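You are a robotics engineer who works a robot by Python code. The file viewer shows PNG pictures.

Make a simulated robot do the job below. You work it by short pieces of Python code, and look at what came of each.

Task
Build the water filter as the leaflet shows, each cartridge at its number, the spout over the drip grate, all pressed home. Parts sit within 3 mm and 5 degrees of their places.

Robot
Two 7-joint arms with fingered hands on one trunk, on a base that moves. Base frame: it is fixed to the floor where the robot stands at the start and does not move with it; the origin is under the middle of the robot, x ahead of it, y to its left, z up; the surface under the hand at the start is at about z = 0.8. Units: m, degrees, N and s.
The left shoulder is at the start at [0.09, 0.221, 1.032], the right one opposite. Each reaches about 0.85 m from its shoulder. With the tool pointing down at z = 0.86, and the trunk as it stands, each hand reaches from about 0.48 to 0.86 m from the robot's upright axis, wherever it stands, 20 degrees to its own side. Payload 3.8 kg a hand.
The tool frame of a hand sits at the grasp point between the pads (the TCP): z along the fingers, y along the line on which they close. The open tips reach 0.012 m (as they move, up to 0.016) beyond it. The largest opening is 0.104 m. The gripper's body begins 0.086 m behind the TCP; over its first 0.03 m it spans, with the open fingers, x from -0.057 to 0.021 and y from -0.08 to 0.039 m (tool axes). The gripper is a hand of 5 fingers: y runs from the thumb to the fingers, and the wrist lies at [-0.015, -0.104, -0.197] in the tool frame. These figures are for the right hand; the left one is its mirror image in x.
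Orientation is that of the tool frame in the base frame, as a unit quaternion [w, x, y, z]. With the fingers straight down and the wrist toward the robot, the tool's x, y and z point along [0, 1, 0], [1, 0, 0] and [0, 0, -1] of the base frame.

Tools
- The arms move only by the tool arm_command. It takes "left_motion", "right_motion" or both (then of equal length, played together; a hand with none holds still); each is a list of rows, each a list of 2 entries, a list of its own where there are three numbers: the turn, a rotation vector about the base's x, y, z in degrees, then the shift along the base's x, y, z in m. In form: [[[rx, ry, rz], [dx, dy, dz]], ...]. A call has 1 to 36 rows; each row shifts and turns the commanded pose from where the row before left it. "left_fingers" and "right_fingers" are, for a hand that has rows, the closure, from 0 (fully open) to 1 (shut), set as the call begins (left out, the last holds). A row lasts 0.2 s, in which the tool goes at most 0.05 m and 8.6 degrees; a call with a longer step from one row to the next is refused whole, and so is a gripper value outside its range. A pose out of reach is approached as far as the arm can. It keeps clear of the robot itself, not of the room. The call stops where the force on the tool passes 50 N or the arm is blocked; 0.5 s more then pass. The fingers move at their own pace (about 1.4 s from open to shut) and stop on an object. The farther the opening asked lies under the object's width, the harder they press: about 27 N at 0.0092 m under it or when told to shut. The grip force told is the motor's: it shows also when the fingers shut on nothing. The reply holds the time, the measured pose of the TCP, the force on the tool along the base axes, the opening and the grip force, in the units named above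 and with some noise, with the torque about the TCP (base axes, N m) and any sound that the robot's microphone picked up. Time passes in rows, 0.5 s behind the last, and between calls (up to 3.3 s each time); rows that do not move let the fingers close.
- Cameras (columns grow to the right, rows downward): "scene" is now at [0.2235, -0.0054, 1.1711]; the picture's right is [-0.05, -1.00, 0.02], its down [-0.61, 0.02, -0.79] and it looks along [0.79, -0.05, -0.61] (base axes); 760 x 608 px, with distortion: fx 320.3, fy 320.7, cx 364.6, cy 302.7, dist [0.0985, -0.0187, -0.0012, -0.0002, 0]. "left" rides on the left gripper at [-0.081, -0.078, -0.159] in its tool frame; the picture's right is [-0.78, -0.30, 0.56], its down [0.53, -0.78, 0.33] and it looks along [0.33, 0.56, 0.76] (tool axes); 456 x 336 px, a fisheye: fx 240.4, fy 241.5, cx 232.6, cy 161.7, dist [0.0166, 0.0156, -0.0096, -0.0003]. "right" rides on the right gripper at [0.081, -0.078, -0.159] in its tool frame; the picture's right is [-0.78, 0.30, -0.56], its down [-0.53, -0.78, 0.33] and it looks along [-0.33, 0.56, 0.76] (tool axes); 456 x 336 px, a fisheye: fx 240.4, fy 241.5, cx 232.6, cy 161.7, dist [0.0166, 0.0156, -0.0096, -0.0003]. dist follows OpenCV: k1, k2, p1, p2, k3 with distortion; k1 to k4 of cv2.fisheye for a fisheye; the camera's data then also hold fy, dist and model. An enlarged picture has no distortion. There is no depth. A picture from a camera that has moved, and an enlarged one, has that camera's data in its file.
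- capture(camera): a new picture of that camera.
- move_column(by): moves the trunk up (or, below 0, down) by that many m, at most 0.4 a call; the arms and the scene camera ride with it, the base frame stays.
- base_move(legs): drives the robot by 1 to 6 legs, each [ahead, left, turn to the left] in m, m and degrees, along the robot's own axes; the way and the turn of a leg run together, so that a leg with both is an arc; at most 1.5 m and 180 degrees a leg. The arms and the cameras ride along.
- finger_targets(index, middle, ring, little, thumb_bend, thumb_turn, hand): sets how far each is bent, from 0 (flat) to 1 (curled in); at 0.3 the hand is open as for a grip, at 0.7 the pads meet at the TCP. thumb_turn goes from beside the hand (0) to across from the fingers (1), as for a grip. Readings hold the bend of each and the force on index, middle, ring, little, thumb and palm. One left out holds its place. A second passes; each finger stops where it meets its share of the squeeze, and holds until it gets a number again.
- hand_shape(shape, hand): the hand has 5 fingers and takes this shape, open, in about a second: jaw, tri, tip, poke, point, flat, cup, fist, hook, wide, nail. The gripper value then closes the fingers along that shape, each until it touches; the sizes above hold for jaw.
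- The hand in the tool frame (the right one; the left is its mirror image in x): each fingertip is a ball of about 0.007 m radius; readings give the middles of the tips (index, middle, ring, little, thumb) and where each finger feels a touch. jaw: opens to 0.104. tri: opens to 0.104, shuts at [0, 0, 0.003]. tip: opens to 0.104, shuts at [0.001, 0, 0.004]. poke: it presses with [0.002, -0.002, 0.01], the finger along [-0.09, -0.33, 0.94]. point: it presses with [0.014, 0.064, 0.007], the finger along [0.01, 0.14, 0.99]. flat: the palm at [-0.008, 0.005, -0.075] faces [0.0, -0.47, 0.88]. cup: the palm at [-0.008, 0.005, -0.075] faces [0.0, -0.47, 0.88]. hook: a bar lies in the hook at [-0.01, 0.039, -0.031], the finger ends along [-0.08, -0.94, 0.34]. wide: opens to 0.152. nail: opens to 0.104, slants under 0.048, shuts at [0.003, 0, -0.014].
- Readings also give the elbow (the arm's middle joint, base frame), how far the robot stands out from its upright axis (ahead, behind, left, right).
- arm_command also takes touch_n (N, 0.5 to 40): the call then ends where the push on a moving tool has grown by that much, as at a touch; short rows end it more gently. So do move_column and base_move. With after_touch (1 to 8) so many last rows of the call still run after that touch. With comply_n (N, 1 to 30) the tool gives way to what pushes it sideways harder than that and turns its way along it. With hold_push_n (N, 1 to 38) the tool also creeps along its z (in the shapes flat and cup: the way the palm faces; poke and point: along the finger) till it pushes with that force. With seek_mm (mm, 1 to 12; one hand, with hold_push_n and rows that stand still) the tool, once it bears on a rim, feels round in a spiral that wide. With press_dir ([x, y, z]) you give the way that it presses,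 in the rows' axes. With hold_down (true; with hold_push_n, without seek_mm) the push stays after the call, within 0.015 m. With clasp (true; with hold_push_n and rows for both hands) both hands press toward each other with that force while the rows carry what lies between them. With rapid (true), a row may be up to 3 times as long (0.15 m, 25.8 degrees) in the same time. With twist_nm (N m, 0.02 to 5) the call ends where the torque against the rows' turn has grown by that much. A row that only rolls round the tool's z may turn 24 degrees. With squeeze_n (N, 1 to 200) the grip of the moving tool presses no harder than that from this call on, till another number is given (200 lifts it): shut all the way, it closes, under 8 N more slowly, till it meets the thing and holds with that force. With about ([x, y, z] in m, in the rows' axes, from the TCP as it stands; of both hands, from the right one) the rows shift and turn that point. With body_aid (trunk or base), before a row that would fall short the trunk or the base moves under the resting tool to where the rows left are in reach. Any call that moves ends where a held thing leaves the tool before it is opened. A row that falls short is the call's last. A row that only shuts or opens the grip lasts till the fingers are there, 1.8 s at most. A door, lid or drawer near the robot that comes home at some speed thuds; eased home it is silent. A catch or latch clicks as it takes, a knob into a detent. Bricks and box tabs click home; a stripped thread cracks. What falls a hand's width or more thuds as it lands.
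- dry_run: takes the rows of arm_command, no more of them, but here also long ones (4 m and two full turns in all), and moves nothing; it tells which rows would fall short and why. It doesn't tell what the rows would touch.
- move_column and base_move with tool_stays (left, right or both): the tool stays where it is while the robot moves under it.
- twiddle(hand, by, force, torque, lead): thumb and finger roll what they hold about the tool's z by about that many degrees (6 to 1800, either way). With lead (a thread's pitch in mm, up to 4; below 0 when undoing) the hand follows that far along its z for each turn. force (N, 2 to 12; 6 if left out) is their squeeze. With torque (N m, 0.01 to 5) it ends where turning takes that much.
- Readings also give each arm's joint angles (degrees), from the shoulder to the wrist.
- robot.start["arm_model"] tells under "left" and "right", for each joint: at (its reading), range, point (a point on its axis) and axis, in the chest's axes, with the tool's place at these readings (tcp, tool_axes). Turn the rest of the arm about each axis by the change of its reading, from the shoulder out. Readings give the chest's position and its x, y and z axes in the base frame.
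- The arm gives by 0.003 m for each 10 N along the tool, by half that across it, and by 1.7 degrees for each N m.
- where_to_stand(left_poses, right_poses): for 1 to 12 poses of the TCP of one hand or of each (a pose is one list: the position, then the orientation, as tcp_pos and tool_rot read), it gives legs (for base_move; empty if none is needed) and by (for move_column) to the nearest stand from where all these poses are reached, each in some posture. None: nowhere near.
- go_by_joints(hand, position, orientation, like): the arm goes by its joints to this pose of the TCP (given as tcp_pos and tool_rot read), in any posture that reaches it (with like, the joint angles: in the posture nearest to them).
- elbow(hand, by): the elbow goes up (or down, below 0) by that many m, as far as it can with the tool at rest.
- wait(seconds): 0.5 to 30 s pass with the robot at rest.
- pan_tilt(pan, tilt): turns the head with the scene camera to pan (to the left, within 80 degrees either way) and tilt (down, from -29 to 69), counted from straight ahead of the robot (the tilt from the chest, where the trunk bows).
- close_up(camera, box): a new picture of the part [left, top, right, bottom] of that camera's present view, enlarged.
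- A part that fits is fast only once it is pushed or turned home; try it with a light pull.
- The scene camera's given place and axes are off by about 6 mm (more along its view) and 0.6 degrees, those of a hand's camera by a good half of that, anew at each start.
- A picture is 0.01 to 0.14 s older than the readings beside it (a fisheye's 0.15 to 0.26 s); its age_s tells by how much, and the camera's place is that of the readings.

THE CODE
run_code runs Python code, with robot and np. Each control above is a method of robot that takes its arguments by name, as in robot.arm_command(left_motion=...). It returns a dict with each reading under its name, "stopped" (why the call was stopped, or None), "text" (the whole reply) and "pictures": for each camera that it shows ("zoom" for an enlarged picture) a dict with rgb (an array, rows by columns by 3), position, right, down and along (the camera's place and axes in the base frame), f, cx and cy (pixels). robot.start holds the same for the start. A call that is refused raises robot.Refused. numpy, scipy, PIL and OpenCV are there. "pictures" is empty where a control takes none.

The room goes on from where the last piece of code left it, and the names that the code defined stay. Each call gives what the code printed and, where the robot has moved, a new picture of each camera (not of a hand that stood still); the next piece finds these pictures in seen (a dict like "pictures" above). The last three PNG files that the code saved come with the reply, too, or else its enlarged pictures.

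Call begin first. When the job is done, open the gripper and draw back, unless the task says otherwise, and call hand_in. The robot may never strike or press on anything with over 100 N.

Request:
begin()

```text
The code runs in /workdir/runs/start0.
time_s: 0.0
left_tcp_pos: [0.4462, 0.2051, 1.1197]
left_tool_rot: [0.0, 0.708, 0.707, 0.0]
left_contact_force: [-0.4, -0.6, -0.1]
left_moment: [-0.01, -0.05, 0.0]
left_gripper_width: 0.1036
left_finger_force: 0.1
left_shape: jaw
left_bend: [0.3, 0.3, 0.3, 0.3, 0.3, 0.97]
left_finger forces: [0.0, 0.0, 0.0, 0.1, 0.0, 0.0]
left_fingertips: [[-0.0064, 0.0578, 0.0027], [0.0106, 0.0596, 0.0041], [0.0273, 0.06, 0.0007], [0.0431, 0.0568, -0.0191], [0.0002, -0.0591, 0.0017]]
left_joint angles: [118.7, 54.7, -47.9, 116.0, 86.1, -115.2, 55.2]
left_elbow: [0.27, 0.4457, 1.0907]
right_tcp_pos: [0.5454, -0.25, 1.124]
right_tool_rot: [0.0, 0.707, 0.707, -0.001]
right_contact_force: [-0.3, -0.3, 0.4]
right_moment: [0.0, 0.03, 0.03]
right_gripper_width: 0.1035
right_finger_force: 0.1
right_shape: jaw
right_bend: [0.3, 0.3, 0.3, 0.3, 0.3, 0.97]
right_finger forces: [0.1, 0.0, 0.0, 0.1, 0.0, 0.0]
right_fingertips: [[0.0059, 0.0577, 0.0028], [-0.0107, 0.0596, 0.0034], [-0.0281, 0.0595, -0.0002], [-0.0428, 0.0572, -0.0183], [0.0005, -0.0596, 0.0027]]
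right_joint angles: [112.1, 48.6, -45.3, 97.0, -108.9, 111.4, -143.2]
right_elbow: [0.2959, -0.4251, 1.0732]
trunk travel left (down, up): [-0.125, 0.331]
robot x, y, heading: [-0.0024, -0.001, -0.1]
stands out: [0.621, 0.316, 0.525, 0.506]
chest position: [0.0516, 0.0004, 1.0436]
chest axes: [[0.9593, 0.0, -0.2826], [0.0, 1.0, 0.0], [0.2826, 0.0, 0.9593]]
head pan, tilt: [-3.1, 21.5]
at 0 s; pictures: scene, right, left
```

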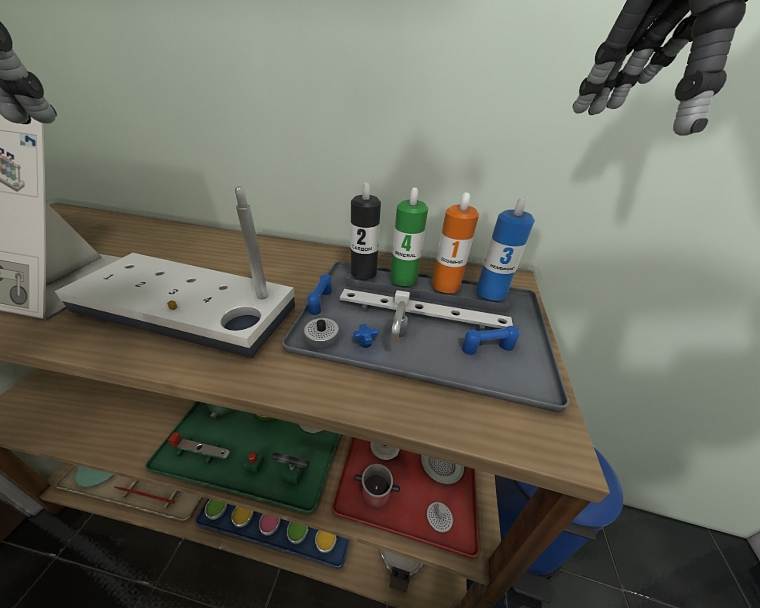

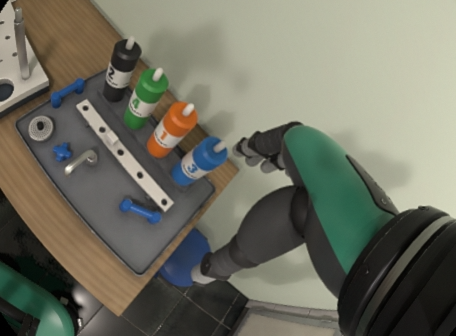

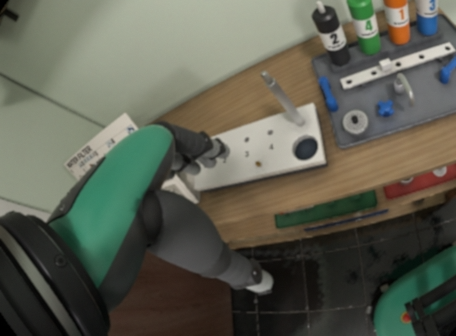

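```python
print(robot.start.keys())
print(robot.start['arm_model'])
r=robot.pan_tilt(pan=35,tilt=18)
print(r['text'])
```

```text
dict_keys(['stopped', 'text', 'time_s', 'left_tcp_pos', 'left_tool_rot', 'left_contact_force', 'left_moment', 'left_gripper_width', 'left_finger_force', 'left_shape', 'left_bend', 'left_finger forces', 'left_fingertips', 'left_joint angles', 'left_elbow', 'right_tcp_pos', 'right_tool_rot', 'right_contact_force', 'right_moment', 'right_gripper_width', 'right_finger_force', 'right_shape', 'right_bend', 'right_finger forces', 'right_fingertips', 'right_joint angles', 'right_elbow', 'trunk travel left (down, up)', 'robot x, y, heading', 'stands out', 'chest position', 'chest axes', 'head pan, tilt', 'pictures', 'arm_model'])
{'left': {'at': [118.66, 54.68, -47.95, 116.0, 86.09, -115.17, 55.24], 'range': [[-66.0, 170.0], [-23.0, 147.0], [-147.0, 147.0], [2.0, 144.0], [-164.0, 164.0], [-115.0, 115.0], [-172.0, 172.0]], 'point': [[0.0396, 0.1521, 0.0002], [0.0396, 0.2211, 0.0002], [0.084, 0.2926, 0.0245], [0.1939, 0.4467, 0.1072], [0.2066, 0.3848, 0.1961], [0.1991, 0.2189, 0.345], [0.2433, 0.2189, 0.3122]], 'axis': [[0.0, -1.0, 0.0], [-0.4799, 0.0, 0.8773], [-0.5072, -0.8159, -0.2775], [0.8358, -0.3873, -0.3891], [0.0336, 0.7435, -0.6679], [-0.4897, -0.5703, -0.6595], [-0.8028, -0.0001, 0.5963]], 'slides': [False, False, False, False, False, False, False], 'tcp': [0.355, 0.204, 0.1853], 'tool_axes': [[-0.0002, 1.0, -0.0001], [0.9593, 0.0002, 0.2823], [0.2823, 0.0, -0.9593]]}, 'right': {'at': [112.1, 48.59, -45.26, 96.98, -108.87, 111.36, -143.22], 'range': [[-66.0, 170.0], [-23.0, 147.0], [-147.0, 147.0], [2.0, 144.0], [-164.0, 164.0], [-115.0, 115.0], [-172.0, 172.0]], 'point': [[0.0396, -0.1521, 0.0002], [0.0396, -0.2211, 0.0002], [0.0933, -0.2868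, 0.022], [0.2253, -0.4262, 0.0981], [0.2601, -0.388, 0.1941], [0.2941, -0.2637, 0.3762], [0.3382, -0.2637, 0.3434]], 'axis': [[0.0, -1.0, 0.0], [0.3765, 0.0, -0.9264], [0.6128, -0.75, 0.249], [-0.7565, -0.4656, 0.4593], [0.1524, 0.5575, 0.8161], [-0.3572, 0.8009, -0.4805], [0.8027, 0.0002, -0.5963]], 'slides': [False, False, False, False, False, False, False], 'tcp': [0.45, -0.2486, 0.2164], 'tool_axes': [[-0.0001, 1.0, 0.0002], [0.9594, 0.0001, 0.2822], [0.2822, 0.0002, -0.9594]]}}
time_s: 1.4
left_tcp_pos: [0.4461, 0.2051, 1.1197]
left_tool_rot: [0.0, 0.708, 0.707, 0.0]
left_contact_force: [-0.2, -0.5, 0.1]
left_moment: [-0.03, -0.03, 0.0]
left_gripper_width: 0.1036
left_finger_force: 0.1
left_shape: jaw
left_bend: [0.3, 0.3, 0.3, 0.3, 0.3, 0.97]
left_finger forces: [0.0, 0.0, 0.0, 0.0, 0.1, 0.1]
left_fingertips: [[-0.0064, 0.0578, 0.0027], [0.0106, 0.0596, 0.0041], [0.0273, 0.06, 0.0007], [0.0431, 0.0568, -0.0191], [0.0002, -0.0591, 0.0017]]
left_joint angles: [118.7, 54.7, -47.9, 116.0, 86.1, -115.2, 55.2]
left_elbow: [0.27, 0.4457, 1.0907]
right_tcp_pos: [0.5454, -0.25, 1.124]
right_tool_rot: [0.0, 0.707, 0.707, -0.001]
right_contact_force: [0.1, -1.0, -0.9]
right_moment: [0.0, -0.03, 0.02]
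right_gripper_width: 0.1035
right_finger_force: 0.0
right_shape: jaw
right_bend: [0.3, 0.3, 0.3, 0.3, 0.3, 0.97]
right_finger forces: [0.0, 0.0, 0.0, 0.0, 0.1, 0.0]
right_fingertips: [[0.0059, 0.0577, 0.0028], [-0.0107, 0.0596, 0.0034], [-0.0281, 0.0595, -0.0002], [-0.0428, 0.0572, -0.0183], [0.0005, -0.0596, 0.0027]]
right_joint angles: [112.1, 48.6, -45.3, 97.0, -108.9, 111.4, -143.2]
right_elbow: [0.2959, -0.4251, 1.0732]
trunk travel left (down, up): [-0.125, 0.331]
robot x, y, heading: [-0.0024, -0.001, -0.1]
stands out: [0.621, 0.316, 0.525, 0.506]
chest position: [0.0516, 0.0004, 1.0436]
chest axes: [[0.9593, 0.0, -0.2825], [0.0, 1.0, 0.0], [0.2825, 0.0, 0.9593]]
head pan, tilt: [34.9, 18.1]
at 1 s; pictures: scene
```

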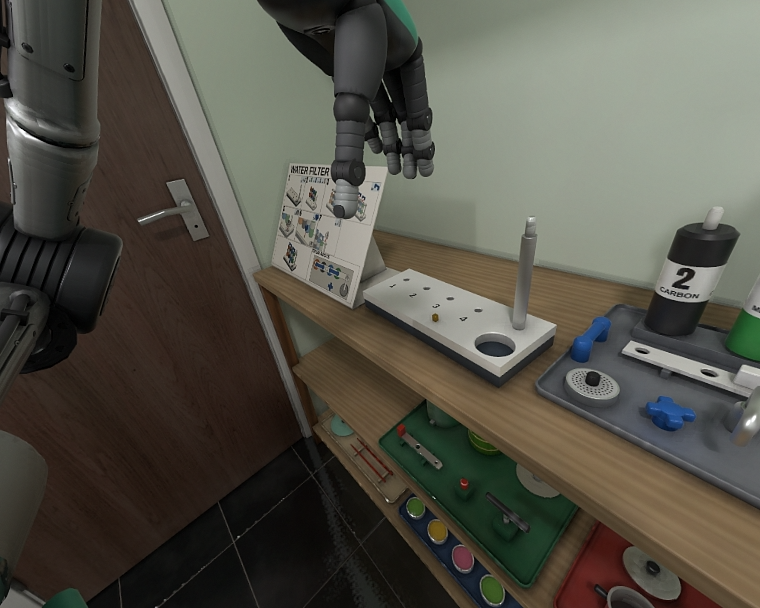

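```python
import cv2, numpy as np
from PIL import Image
from scipy.spatial.transform import Rotation as R
def save(p,name,scale=1):
    im=Image.fromarray(p['rgb'])
    if scale!=1: im=im.resize((int(im.width*scale),int(im.height*scale)),Image.LANCZOS)
    im.save(name)
r=robot.arm_command(left_motion=[[[0,0,0],[0,0,0.03]]]*3)
print(r['stopped'],r['left_tcp_pos'])
z=robot.close_up(camera='scene',box=[255,155,405,315])
print({k:v for k,v in z['pictures']['zoom'].items() if k!='rgb'}, z['pictures']['zoom']['rgb'].shape)
print({k:v for k,v in r['pictures']['scene'].items() if k!='rgb'})
print({k:v for k,v in r['pictures']['left'].items() if k!='rgb'})
```

```text
None [0.4448, 0.2052, 1.2102]
{'position': array([0.2094, 0.0564, 1.1802]), 'right': array([ 0.5491, -0.8197, -0.1629]), 'down': array([-0.5139, -0.1774, -0.8393]), 'along': array([ 0.6591,  0.5446, -0.5187]), 'f': 1241.2, 'cx': 511.9, 'cy': 559.1, 'age_s': 0.041} (607, 760, 3)
Traceback (most recent call last):
  File "code2", line 13, in <module>
    print({k:v for k,v in r['pictures']['scene'].items() if k!='rgb'})
                          ~~~~~~~~~~~~~^^^^^^^^^
KeyError: 'scene'
at 2 s; pictures: scene, left, 005_zoom.png
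```

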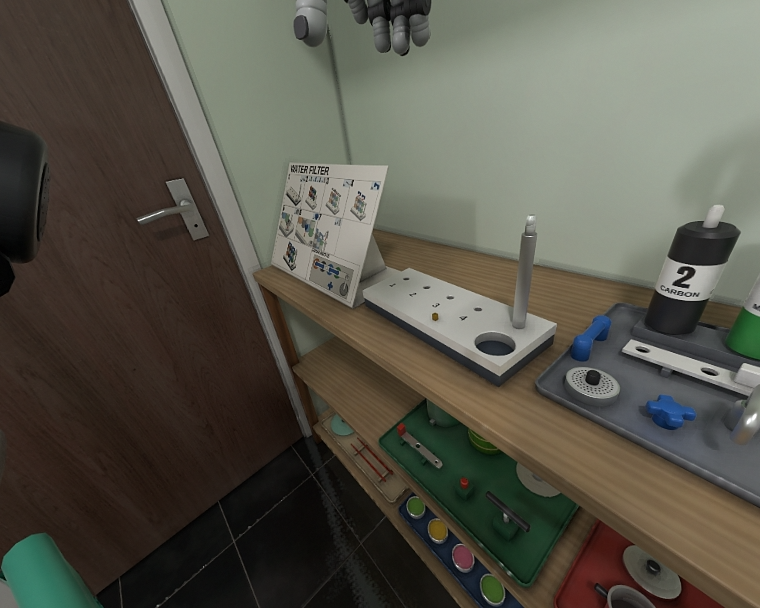

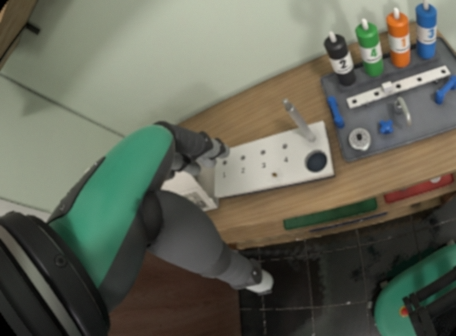

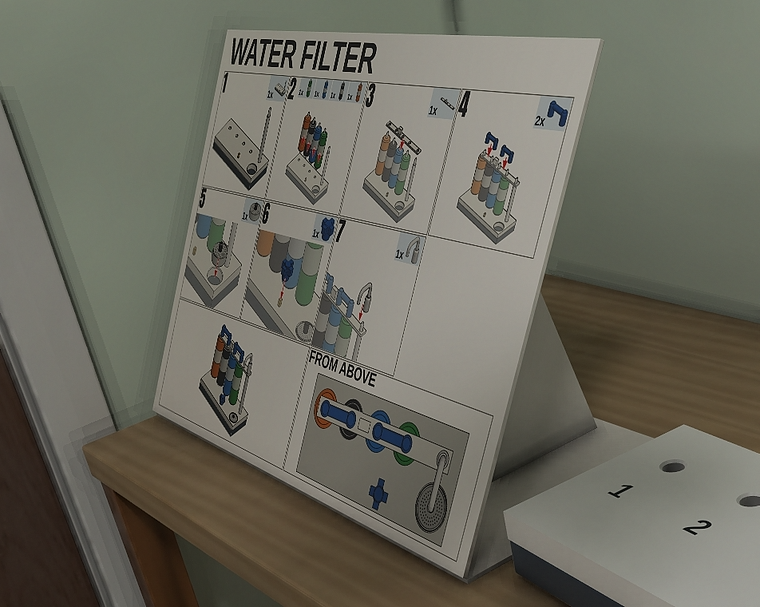

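```python
for i,b in enumerate([[280,170,345,222],[325,172,390,224],[272,203,342,259]]):
    z=robot.close_up(camera='scene',box=b)
    save(z['pictures']['zoom'],f'z{i}.png',1.4)
print({k:v for k,v in seen['scene'].items() if k!='rgb'})
print({k:v for k,v in seen['left'].items() if k!='rgb'})
```

```text
{'position': array([0.2094, 0.0564, 1.1802]), 'right': array([ 0.5491, -0.8197, -0.1629]), 'down': array([-0.5139, -0.1774, -0.8393]), 'along': array([ 0.6591,  0.5446, -0.5187]), 'f': 320.3, 'cx': 364.6, 'cy': 302.7, 'fy': 320.7, 'dist': array([ 0.0985, -0.0187, -0.0012, -0.0002,  0.    ]), 'model': 'radial', 'age_s': 0.041}
{'position': array([0.3667, 0.1233, 1.3693]), 'right': array([-0.2972, -0.7754, -0.5571]), 'down': array([-0.7778,  0.535 , -0.3298]), 'along': array([ 0.5539,  0.3353, -0.7621]), 'f': 240.4, 'cx': 232.6, 'cy': 161.7, 'fy': 241.5, 'dist': array([ 0.0166,  0.0156, -0.0096, -0.0003]), 'model': 'fisheye', 'age_s': 0.21}
at 2 s; pictures: z0.png, z1.png, z2.png
```

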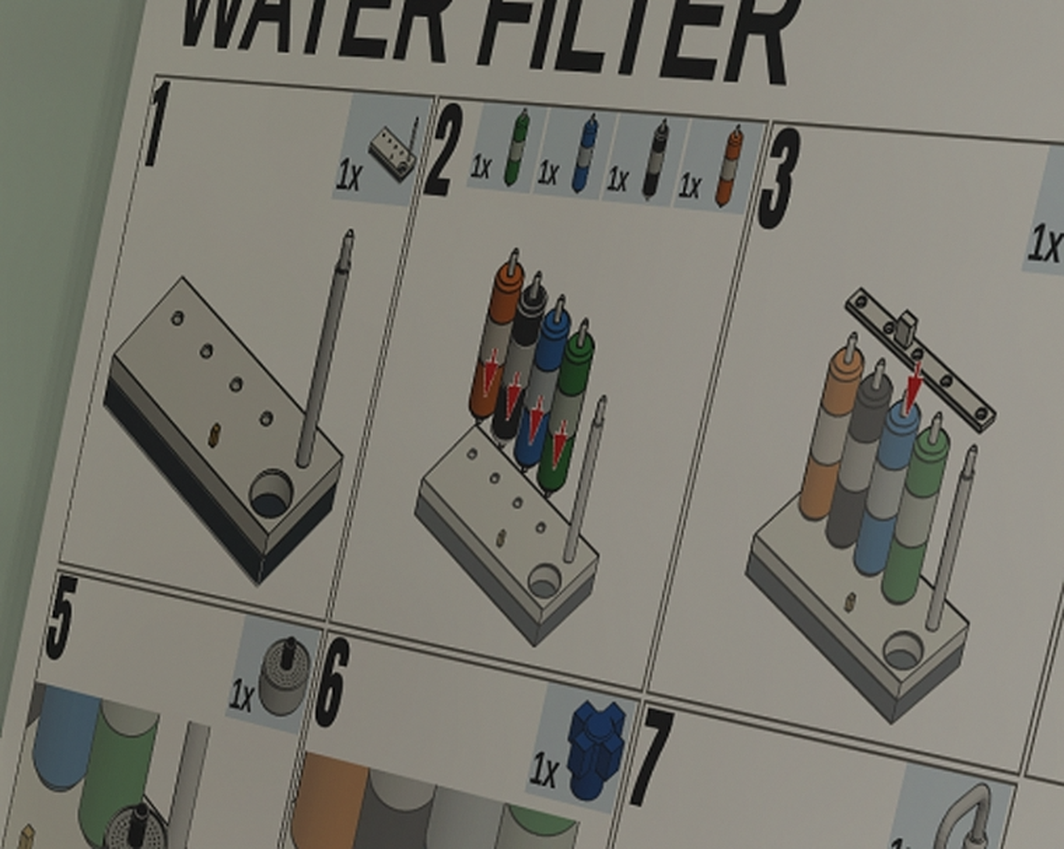

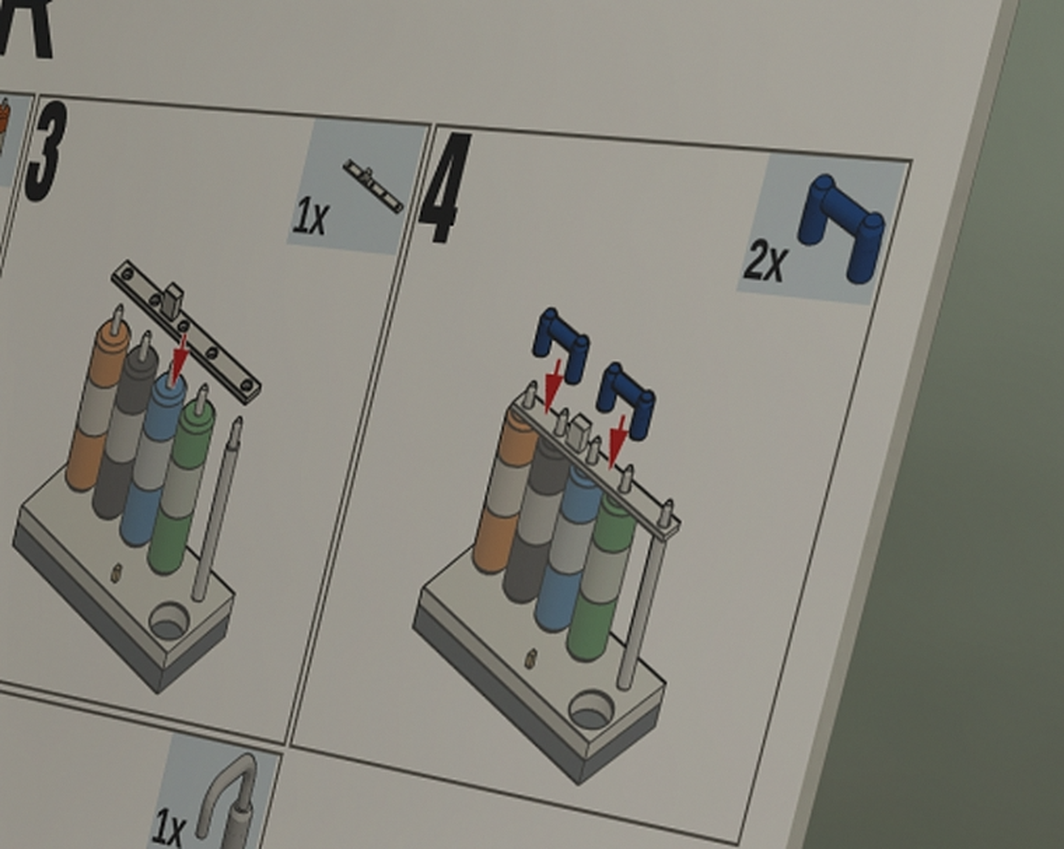

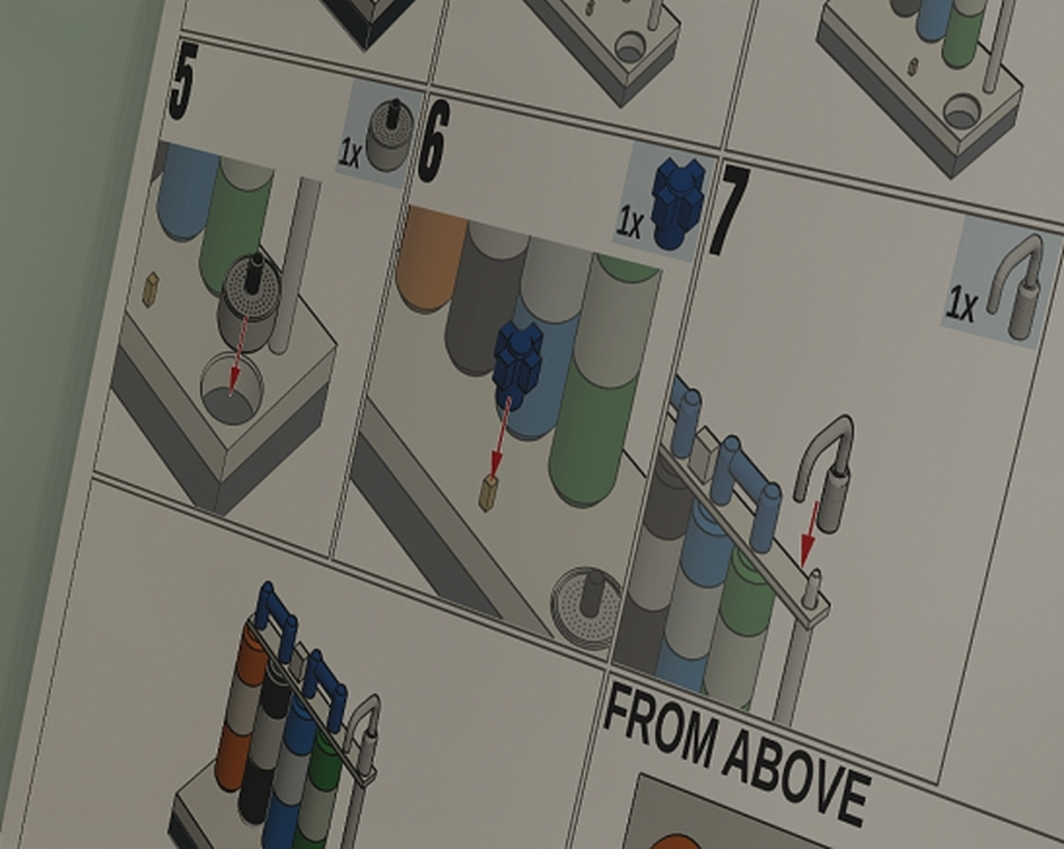

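```python
for i,b in enumerate([[270,235,325,279],[302,245,368,298]]):
    z=robot.close_up(camera='scene',box=b)
    save(z['pictures']['zoom'],f'z{i}.png',1.4)
z=robot.close_up(camera='scene',box=[355,200,565,390])
save(z['pictures']['zoom'],f'z2.png',1.4)
Zb0=z['pictures']['zoom']
```

```text
at 2 s; pictures: z0.png, z1.png, z2.png
```

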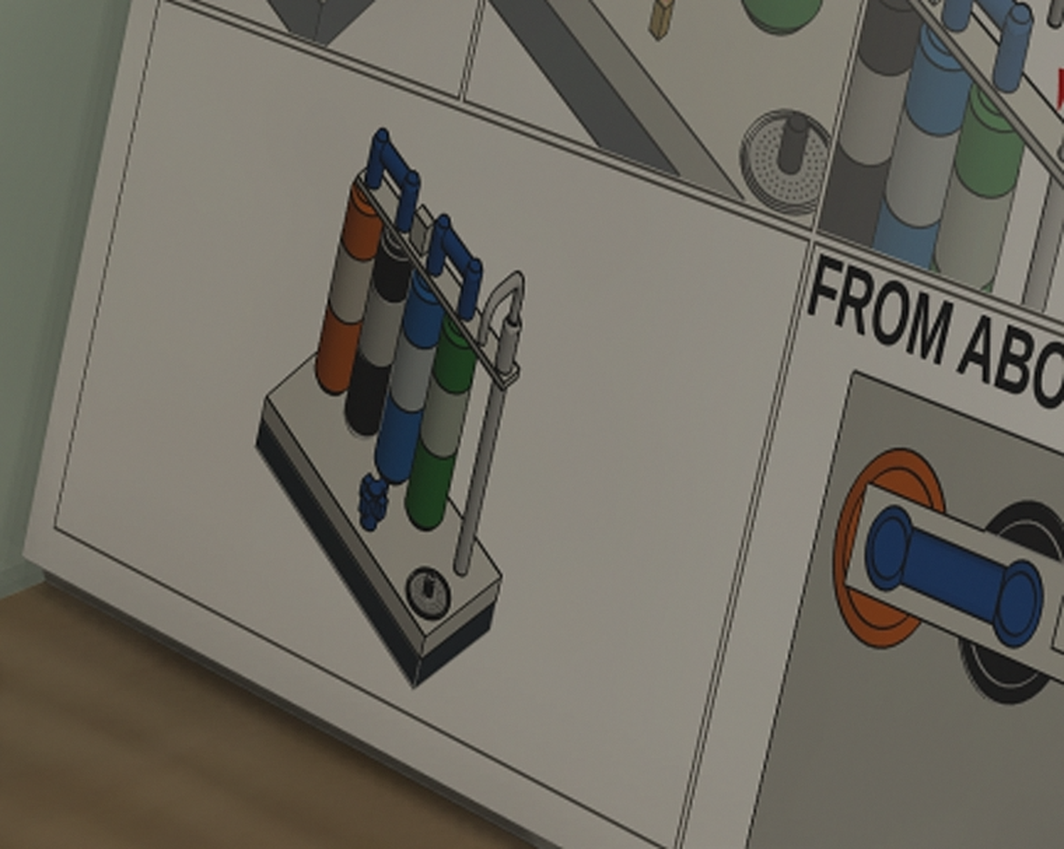

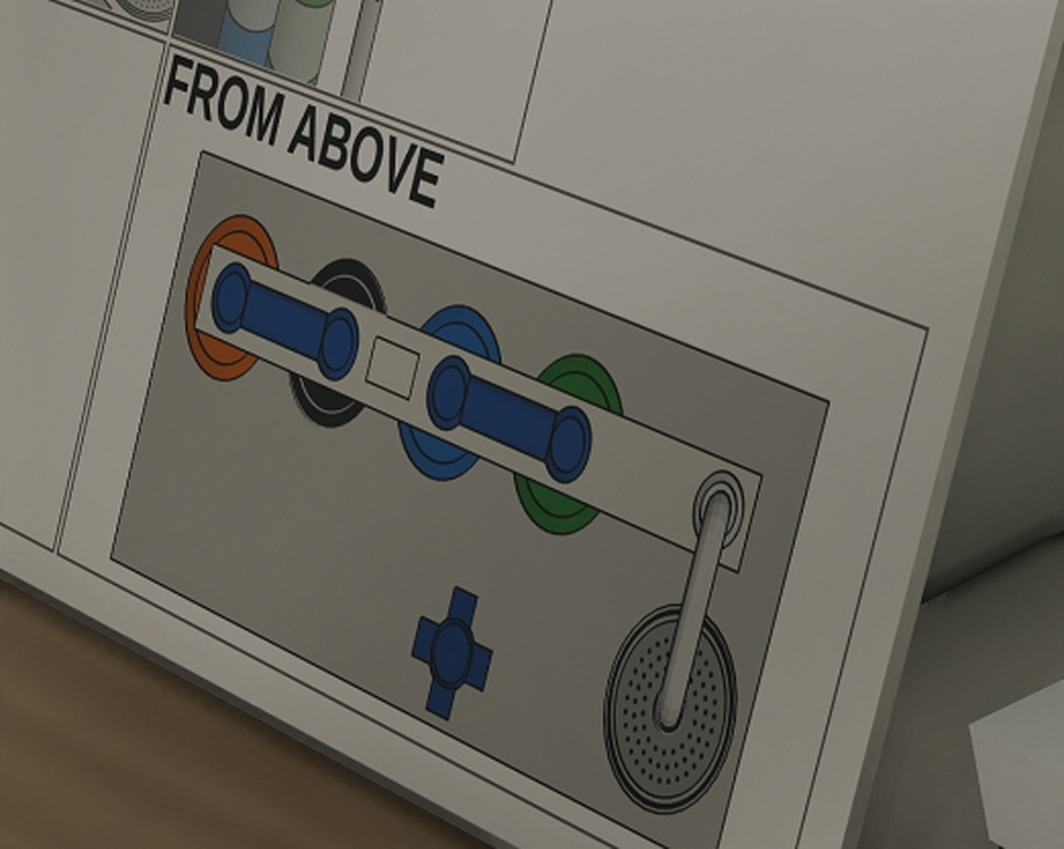

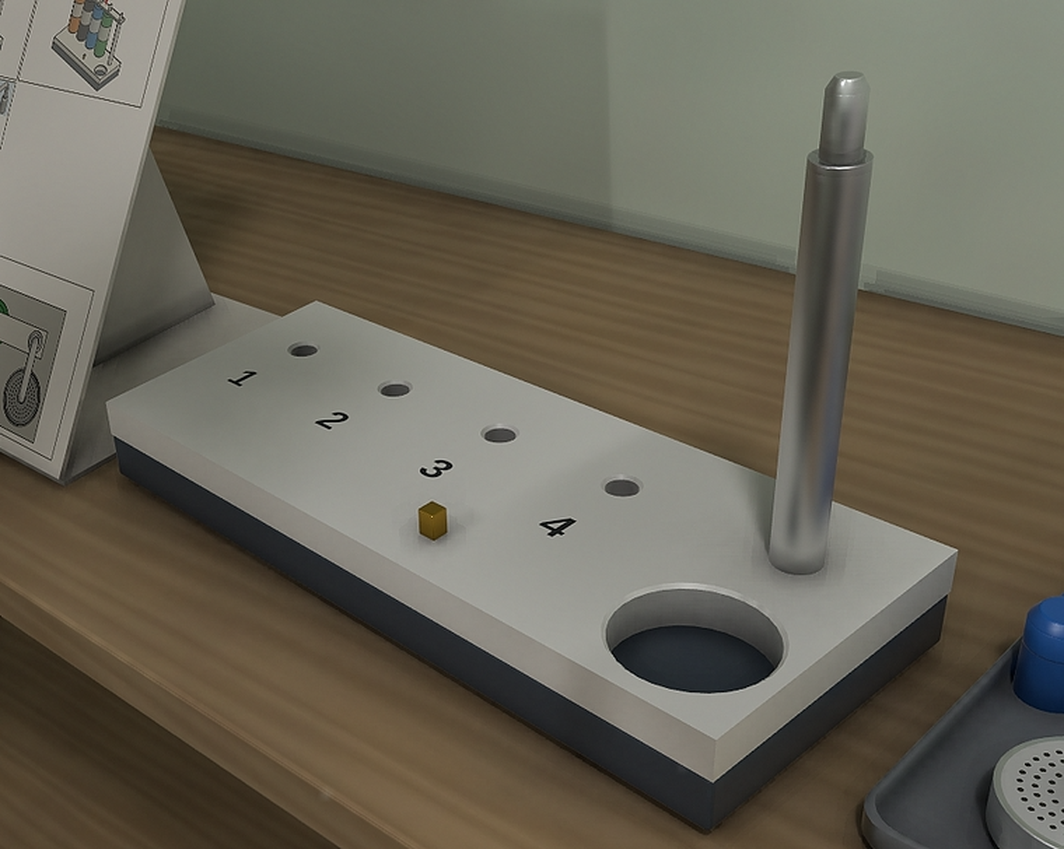

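```python
r=robot.pan_tilt(pan=-10,tilt=22)
S1=r['pictures'].get('scene') or robot.capture(camera='scene')['pictures']['scene']
z=robot.close_up(camera='scene',box=[230,150,540,398]); Zt0=z['pictures']['zoom']; save(Zt0,'z0.png',1.4)
z=robot.close_up(camera='scene',box=[245,260,395,380]); Zt1=z['pictures']['zoom']; save(Zt1,'z1.png',1.4)
z=robot.close_up(camera='scene',box=[345,260,495,380]); Zt2=z['pictures']['zoom']; save(Zt2,'z2.png',1.4)
```

```text
at 4 s; pictures: scene, z0.png, z1.png, z2.png
```

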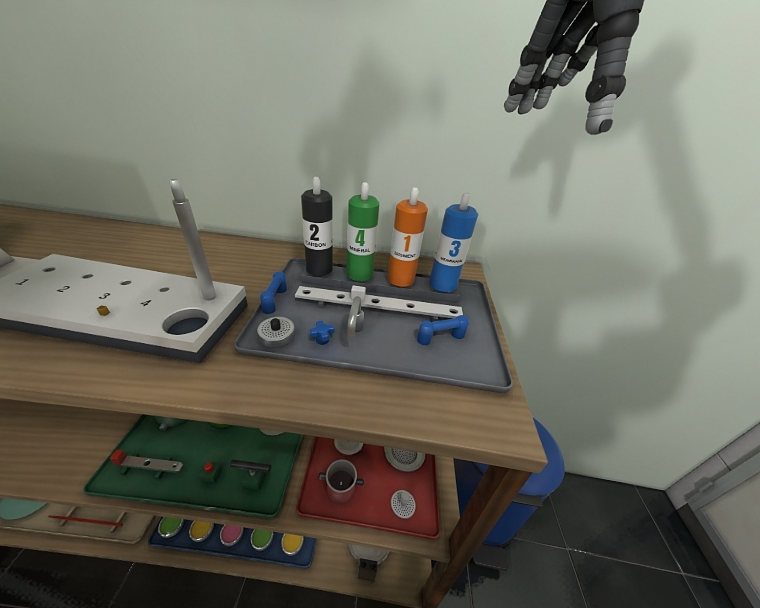

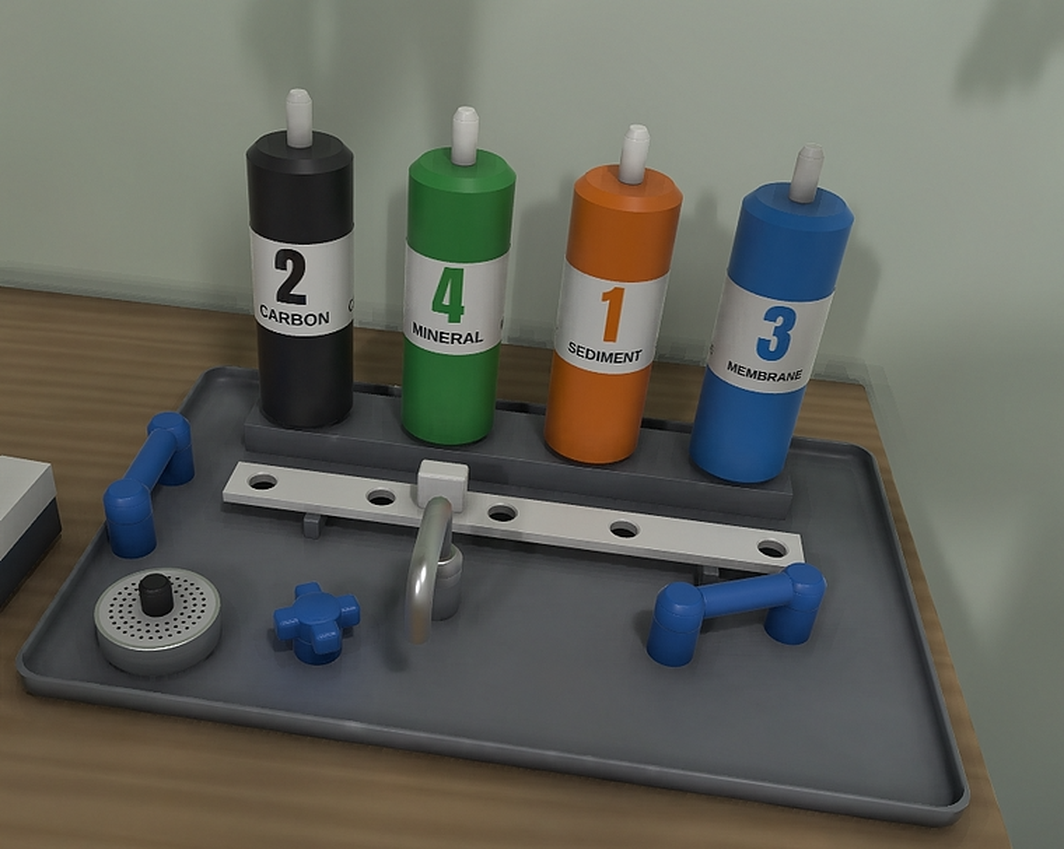

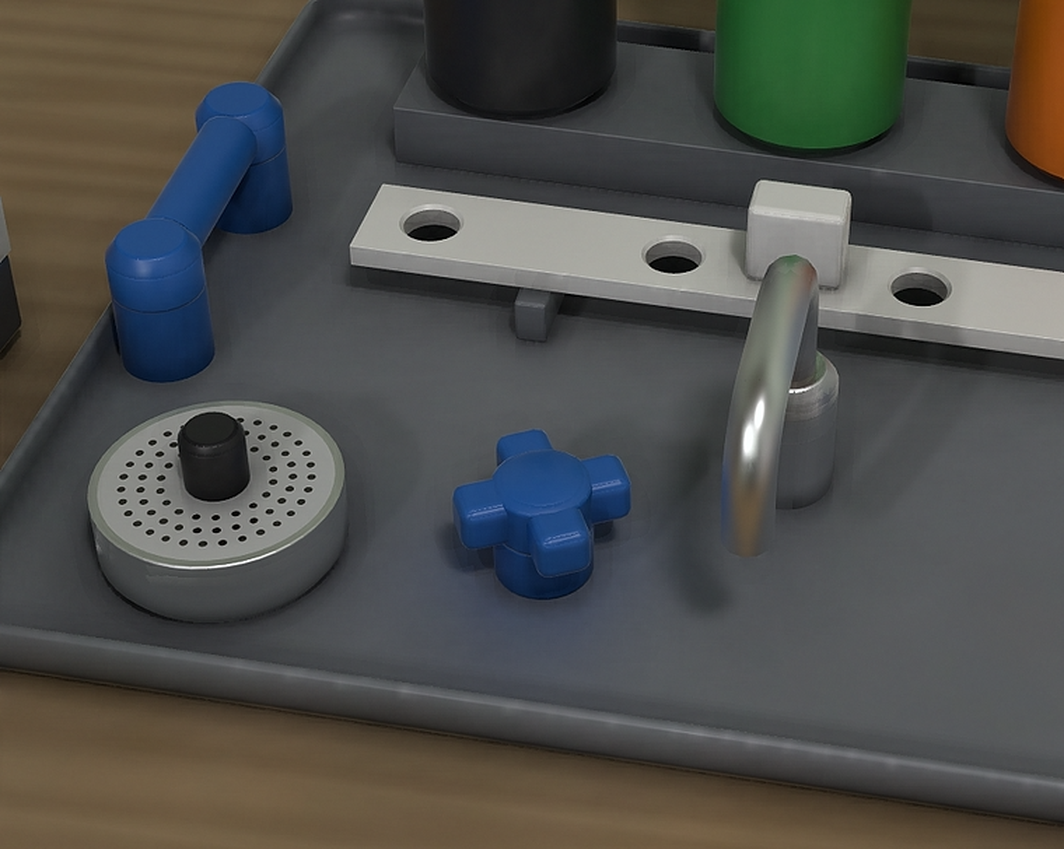

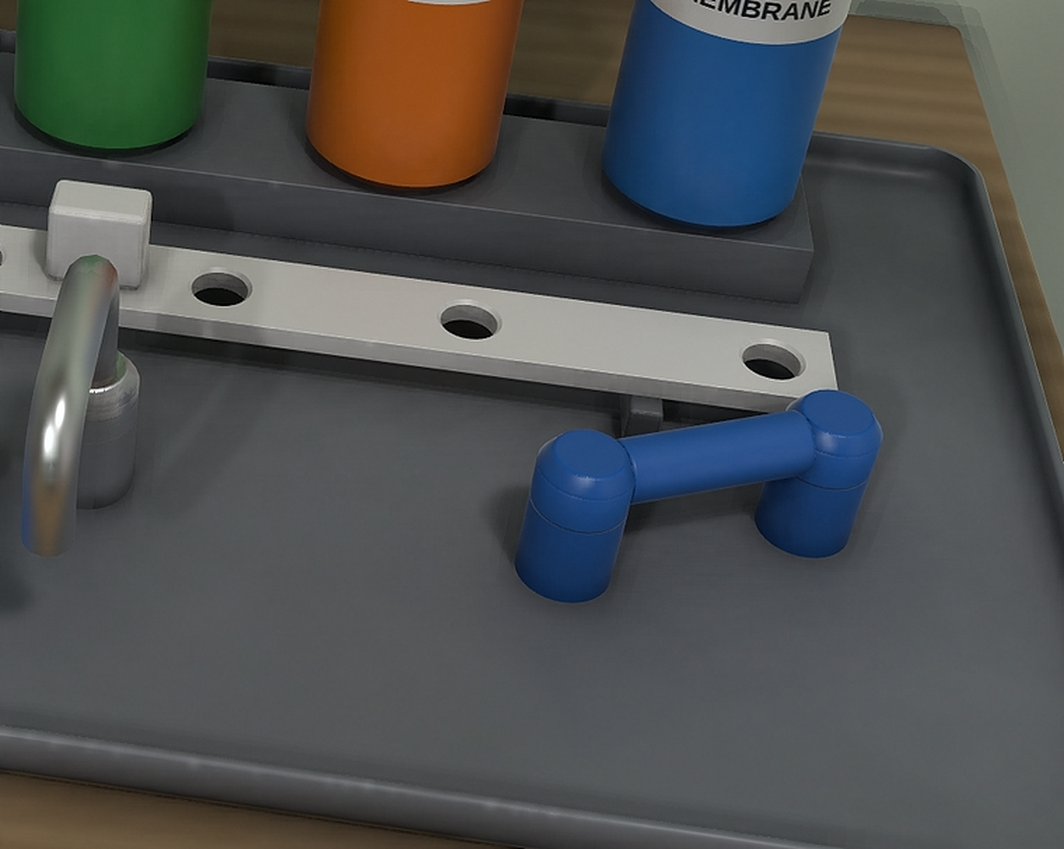

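```python
def norm_xy(p,uv):
    uv=np.asarray(uv,float).reshape(-1,2)
    fx=p['f']; fy=p.get('fy',fx)
    K=np.array([[fx,0,p['cx']],[0,fy,p['cy']],[0,0,1]])
    m=p.get('model')
    if m=='radial':
        return cv2.undistortPointsIter(uv.reshape(-1,1,2),K,np.array(p['dist']),None,None,(3,100,1e-9)).reshape(-1,2)
    if m=='fisheye':
        return cv2.fisheye.undistortPoints(uv.reshape(-1,1,2),K,np.array(p['dist'])).reshape(-1,2)
    return np.c_[(uv[:,0]-p['cx'])/fx,(uv[:,1]-p['cy'])/fy]
def camR(p):
    M=np.c_[p['right'],p['down'],p['along']]
    U,_,Vt=np.linalg.svd(M); return U@Vt
def ray(p,u,v):
    x,y=norm_xy(p,[u,v])[0]
    d=camR(p)@np.array([x,y,1.]); return np.array(p['position'],float),d/np.linalg.norm(d)
def onz(p,u,v,z):
    o,d=ray(p,u,v); return o+d*(z-o[2])/d[2]
def proj(p,X):
    X=np.asarray(X,float).reshape(-1,3)
    c=(X-p['position'])@camR(p)
    fx=p['f']; fy=p.get('fy',fx)
    K=np.array([[fx,0,p['cx']],[0,fy,p['cy']],[0,0,1]])
    m=p.get('model')
    if m=='radial':
        return cv2.projectPoints(c,np.zeros(3),np.zeros(3),K,np.array(p['dist']))[0].reshape(-1,2)
    if m=='fisheye':
        return cv2.fisheye.projectPoints(c.reshape(-1,1,3),np.zeros(3),np.zeros(3),K,np.array(p['dist']))[0].reshape(-1,2)
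    return np.c_[fx*c[:,0]/c[:,2]+p['cx'],fy*c[:,1]/c[:,2]+p['cy']]
def tri(rays):
    A=np.zeros((3,3));b=np.zeros(3)
    for o,d in rays:
        P=np.eye(3)-np.outer(d,d);A+=P;b+=P@o
    X=np.linalg.solve(A,b)
    return X,[np.linalg.norm((np.eye(3)-np.outer(d,d))@(X-o)) for o,d in rays]
np.set_printoptions(precision=4,suppress=True,linewidth=150)
s=1/1.4
print('base holes at z=.83')
for n,uv in dict(h1=(303,350),h2=(395,389),h3=(499,434),h4=(622,487),stem=(433,535),riser=(797,563),well=(695,637),c1=(107,403),c2=(317,301),c3=(957,550),c4=(716,739)).items():
    print(n,onz(Zb0,uv[0]*s,uv[1]*s,0.83))
print('bottom corner',onz(Zb0,712*s,832*s,0.8), onz(Zb0,941*s,640*s,0.8))
for n,uv in dict(k2=(305,410),k4=(448,427),k1=(593,445),k3=(738,463),b1=(262,482),b2=(381,497),b3=(502,513),b4=(625,529),b5=(772,548),gr=(158,640),kn=(318,650),sp=(440,608),A1=(131,545),A2=(172,475),B1=(671,655),B2=(788,632)).items():
    print(n,onz(Zt0,uv[0]*s,uv[1]*s,0.81))
for uv in [(547,462),(480,262),(140,400)]: print(onz(S1,*uv,0.8))
R0=robot.start['pictures']['right'];L0=robot.start['pictures']['left'];S0=robot.start['pictures']['scene']
print(tri([ray(S0,366,185),ray(R0,132,39),ray(L0,320,3)]))
print(tri([ray(S0,239,189),ray(L0,264,74)]))
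print(tri([ray(S0,321,322),ray(L0,355,121),ray(R0,38,125)]))
```

```text
base holes at z=.83
h1 [0.7736 0.388  0.83  ]
h2 [0.7516 0.3275 0.83  ]
h3 [0.7292 0.2675 0.83  ]
h4 [0.7065 0.2066 0.83  ]
stem [0.6491 0.2641 0.83  ]
riser [0.6792 0.1341 0.83  ]
well [0.6246 0.1553 0.83  ]
c1 [0.6963 0.4575 0.83  ]
c2 [0.825  0.4063 0.83  ]
c3 [0.7062 0.086  0.83  ]
c4 [0.5773 0.1358 0.83  ]
bottom corner [0.5658 0.1325 0.8   ] [0.6906 0.0853 0.8   ]
k2 [ 0.7834 -0.0354  0.81  ]
k4 [ 0.7577 -0.1165  0.81  ]
k1 [ 0.7314 -0.1969  0.81  ]
k3 [ 0.7057 -0.2755  0.81  ]
b1 [ 0.7144 -0.0086  0.81  ]
b2 [ 0.6946 -0.0704  0.81  ]
b3 [ 0.6742 -0.1321  0.81  ]
b4 [ 0.6541 -0.1937  0.81  ]
b5 [ 0.6307 -0.2658  0.81  ]
gr [0.599  0.0407 0.81  ]
kn [ 0.5842 -0.0298  0.81  ]
sp [ 0.6053 -0.0886  0.81  ]
A1 [0.6681 0.0566 0.81  ]
A2 [0.7256 0.0388 0.81  ]
B1 [ 0.562  -0.1889  0.81  ]
B2 [ 0.5701 -0.2493  0.81  ]
[ 0.3701 -0.273   0.8   ]
[ 0.8021 -0.4001  0.8   ]
[0.518  0.1999 0.8   ]
(array([ 0.7665, -0.0425,  0.9949]), [np.float64(0.003714643705889475), np.float64(0.001759015718142751), np.float64(0.002157001759304901)])
(array([0.6564, 0.1318, 1.0241]), [np.float64(0.000482145561576938), np.float64(0.0004821455615769481)])
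(array([0.6051, 0.0357, 0.8348]), [np.float64(0.003104731967867406), np.float64(0.004017666845067699), np.float64(0.00284214688489155)])
at 4 s; pictures: none, as the robot has not moved
```

```python
r=robot.pan_tilt(pan=30,tilt=60)
P=robot.capture(camera='scene')['pictures']['scene']; save(P,'a.png'); Pd=P
r=robot.pan_tilt(pan=70,tilt=25)
Pl=robot.capture(camera='scene')['pictures']['scene']
```

```text
at 7 s; pictures: scene, a.png
```

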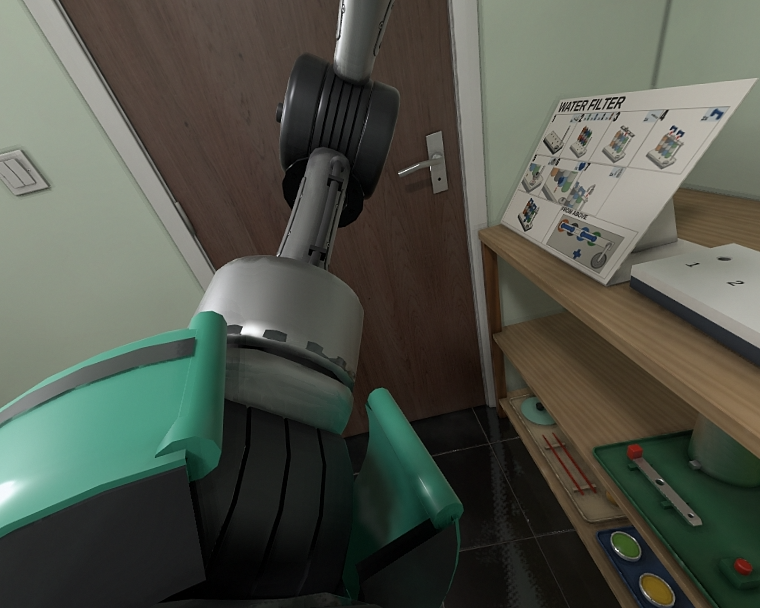

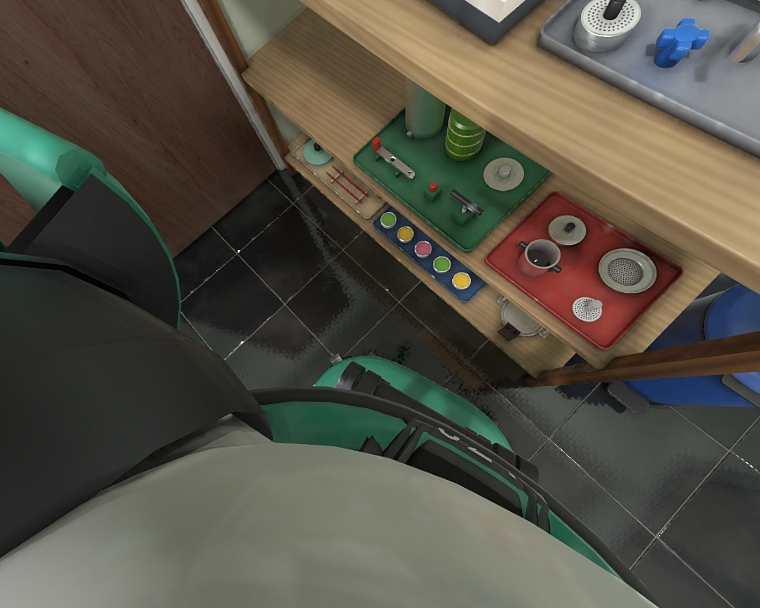

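```python
th=np.radians(-20.2)
U=np.array([np.cos(th),np.sin(th),0]);V=np.array([-np.sin(th),np.cos(th),0]);Zz=np.array([0,0,1.])
def uvz(X): X=np.asarray(X); return np.array([X@U,X@V,X[2]])
def xyz(u,v,z): return u*U+v*V+z*Zz
for n,p,uv,z in [('door',Pl,(485,405),0),('door',Pl,(345,437),0),('door',Pd,(280,170),0),('door',Pd,(180,255),0),('leg',Pd,(530,383),0),('tablecorner',Pl,(479,231),0.8),('tableedge',Pl,(760,420),0.8),('edge',Pd,(340,0),0.8),('edge',Pd,(760,262),0.8),('base',Pd,(375,355),0.25),('base',Pd,(505,435),0.25)]:
    X=onz(p,*uv,z);print(n,X,uvz(X))
```

```text
door [0.6965 0.9294 0.    ] [0.3328 1.1128 0.    ]
door [0.1023 1.1164 0.    ] [-0.2895  1.083   0.    ]
door [0.7164 0.9328 0.    ] [0.3503 1.1228 0.    ]
door [0.2044 1.1032 0.    ] [-0.1892  1.106   0.    ]
leg [ 0.3754 -0.2667  0.    ] [ 0.4445 -0.1207  0.    ]
tablecorner [0.7098 0.8663 0.8   ] [0.367  1.0581 0.8   ]
tableedge [0.5384 0.2115 0.8   ] [0.4323 0.3844 0.8   ]
edge [0.5796 0.3509 0.8   ] [0.4228 0.5295 0.8   ]
edge [ 0.4122 -0.1685  0.8   ] [ 0.445  -0.0158  0.8   ]
base [0.2088 0.1658 0.25  ] [0.1387 0.2277 0.25  ]
base [ 0.1914 -0.1943  0.25  ] [ 0.2467 -0.1162  0.25  ]
at 7 s; pictures: none, as the robot has not moved
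```

```python
robot.pan_tilt(pan=0,tilt=25)
r=robot.base_move(legs=[[0,0,-20],[0,0.36,0]])
print(r['text'])
```

```text
time_s: 12.6
left_tcp_pos: [0.6076, 0.3761, 1.2087]
left_tool_rot: [-0.001, 0.818, 0.576, 0.0]
left_contact_force: [-0.6, 0.1, 0.1]
left_moment: [-0.01, -0.02, 0.03]
left_gripper_width: 0.1036
left_finger_force: 0.1
left_shape: jaw
left_bend: [0.3, 0.3, 0.3, 0.3, 0.3, 0.97]
left_finger forces: [0.1, 0.0, 0.0, 0.1, 0.0, 0.0]
left_fingertips: [[-0.0064, 0.0578, 0.0027], [0.0106, 0.0596, 0.0041], [0.0273, 0.06, 0.0007], [0.0431, 0.0568, -0.0191], [0.0002, -0.0591, 0.0017]]
left_joint angles: [142.1, 49.1, -63.4, 98.1, 92.9, -115.4, 49.5]
left_elbow: [0.5057, 0.6444, 1.1638]
right_tcp_pos: [0.5498, -0.0827, 1.1238]
right_tool_rot: [-0.001, 0.818, 0.576, -0.001]
right_contact_force: [0.1, 0.0, -0.5]
right_moment: [-0.01, 0.01, 0.01]
right_gripper_width: 0.1037
right_finger_force: 0.1
right_shape: jaw
right_bend: [0.3, 0.3, 0.3, 0.3, 0.3, 0.97]
right_finger forces: [0.1, 0.0, 0.0, 0.0, 0.1, 0.1]
right_fingertips: [[0.0059, 0.0577, 0.0028], [-0.0107, 0.0596, 0.0034], [-0.0281, 0.0595, -0.0002], [-0.0428, 0.0572, -0.0183], [0.0005, -0.0596, 0.0027]]
right_joint angles: [112.4, 48.5, -45.3, 96.8, -108.8, 111.5, -143.3]
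right_elbow: [0.2531, -0.1669, 1.0738]
trunk travel left (down, up): [-0.124, 0.332]
robot x, y, heading: [0.121, 0.333, -19.5]
stands out: [0.621, 0.355, 0.503, 0.505]
chest position: [0.1712, 0.3168, 1.0427]
chest axes: [[0.9025, -0.3239, -0.284], [0.3375, 0.9413, -0.001], [0.2677, -0.095, 0.9588]]
head pan, tilt: [0.0, 24.9]
at 13 s; pictures: scene, right, left
```

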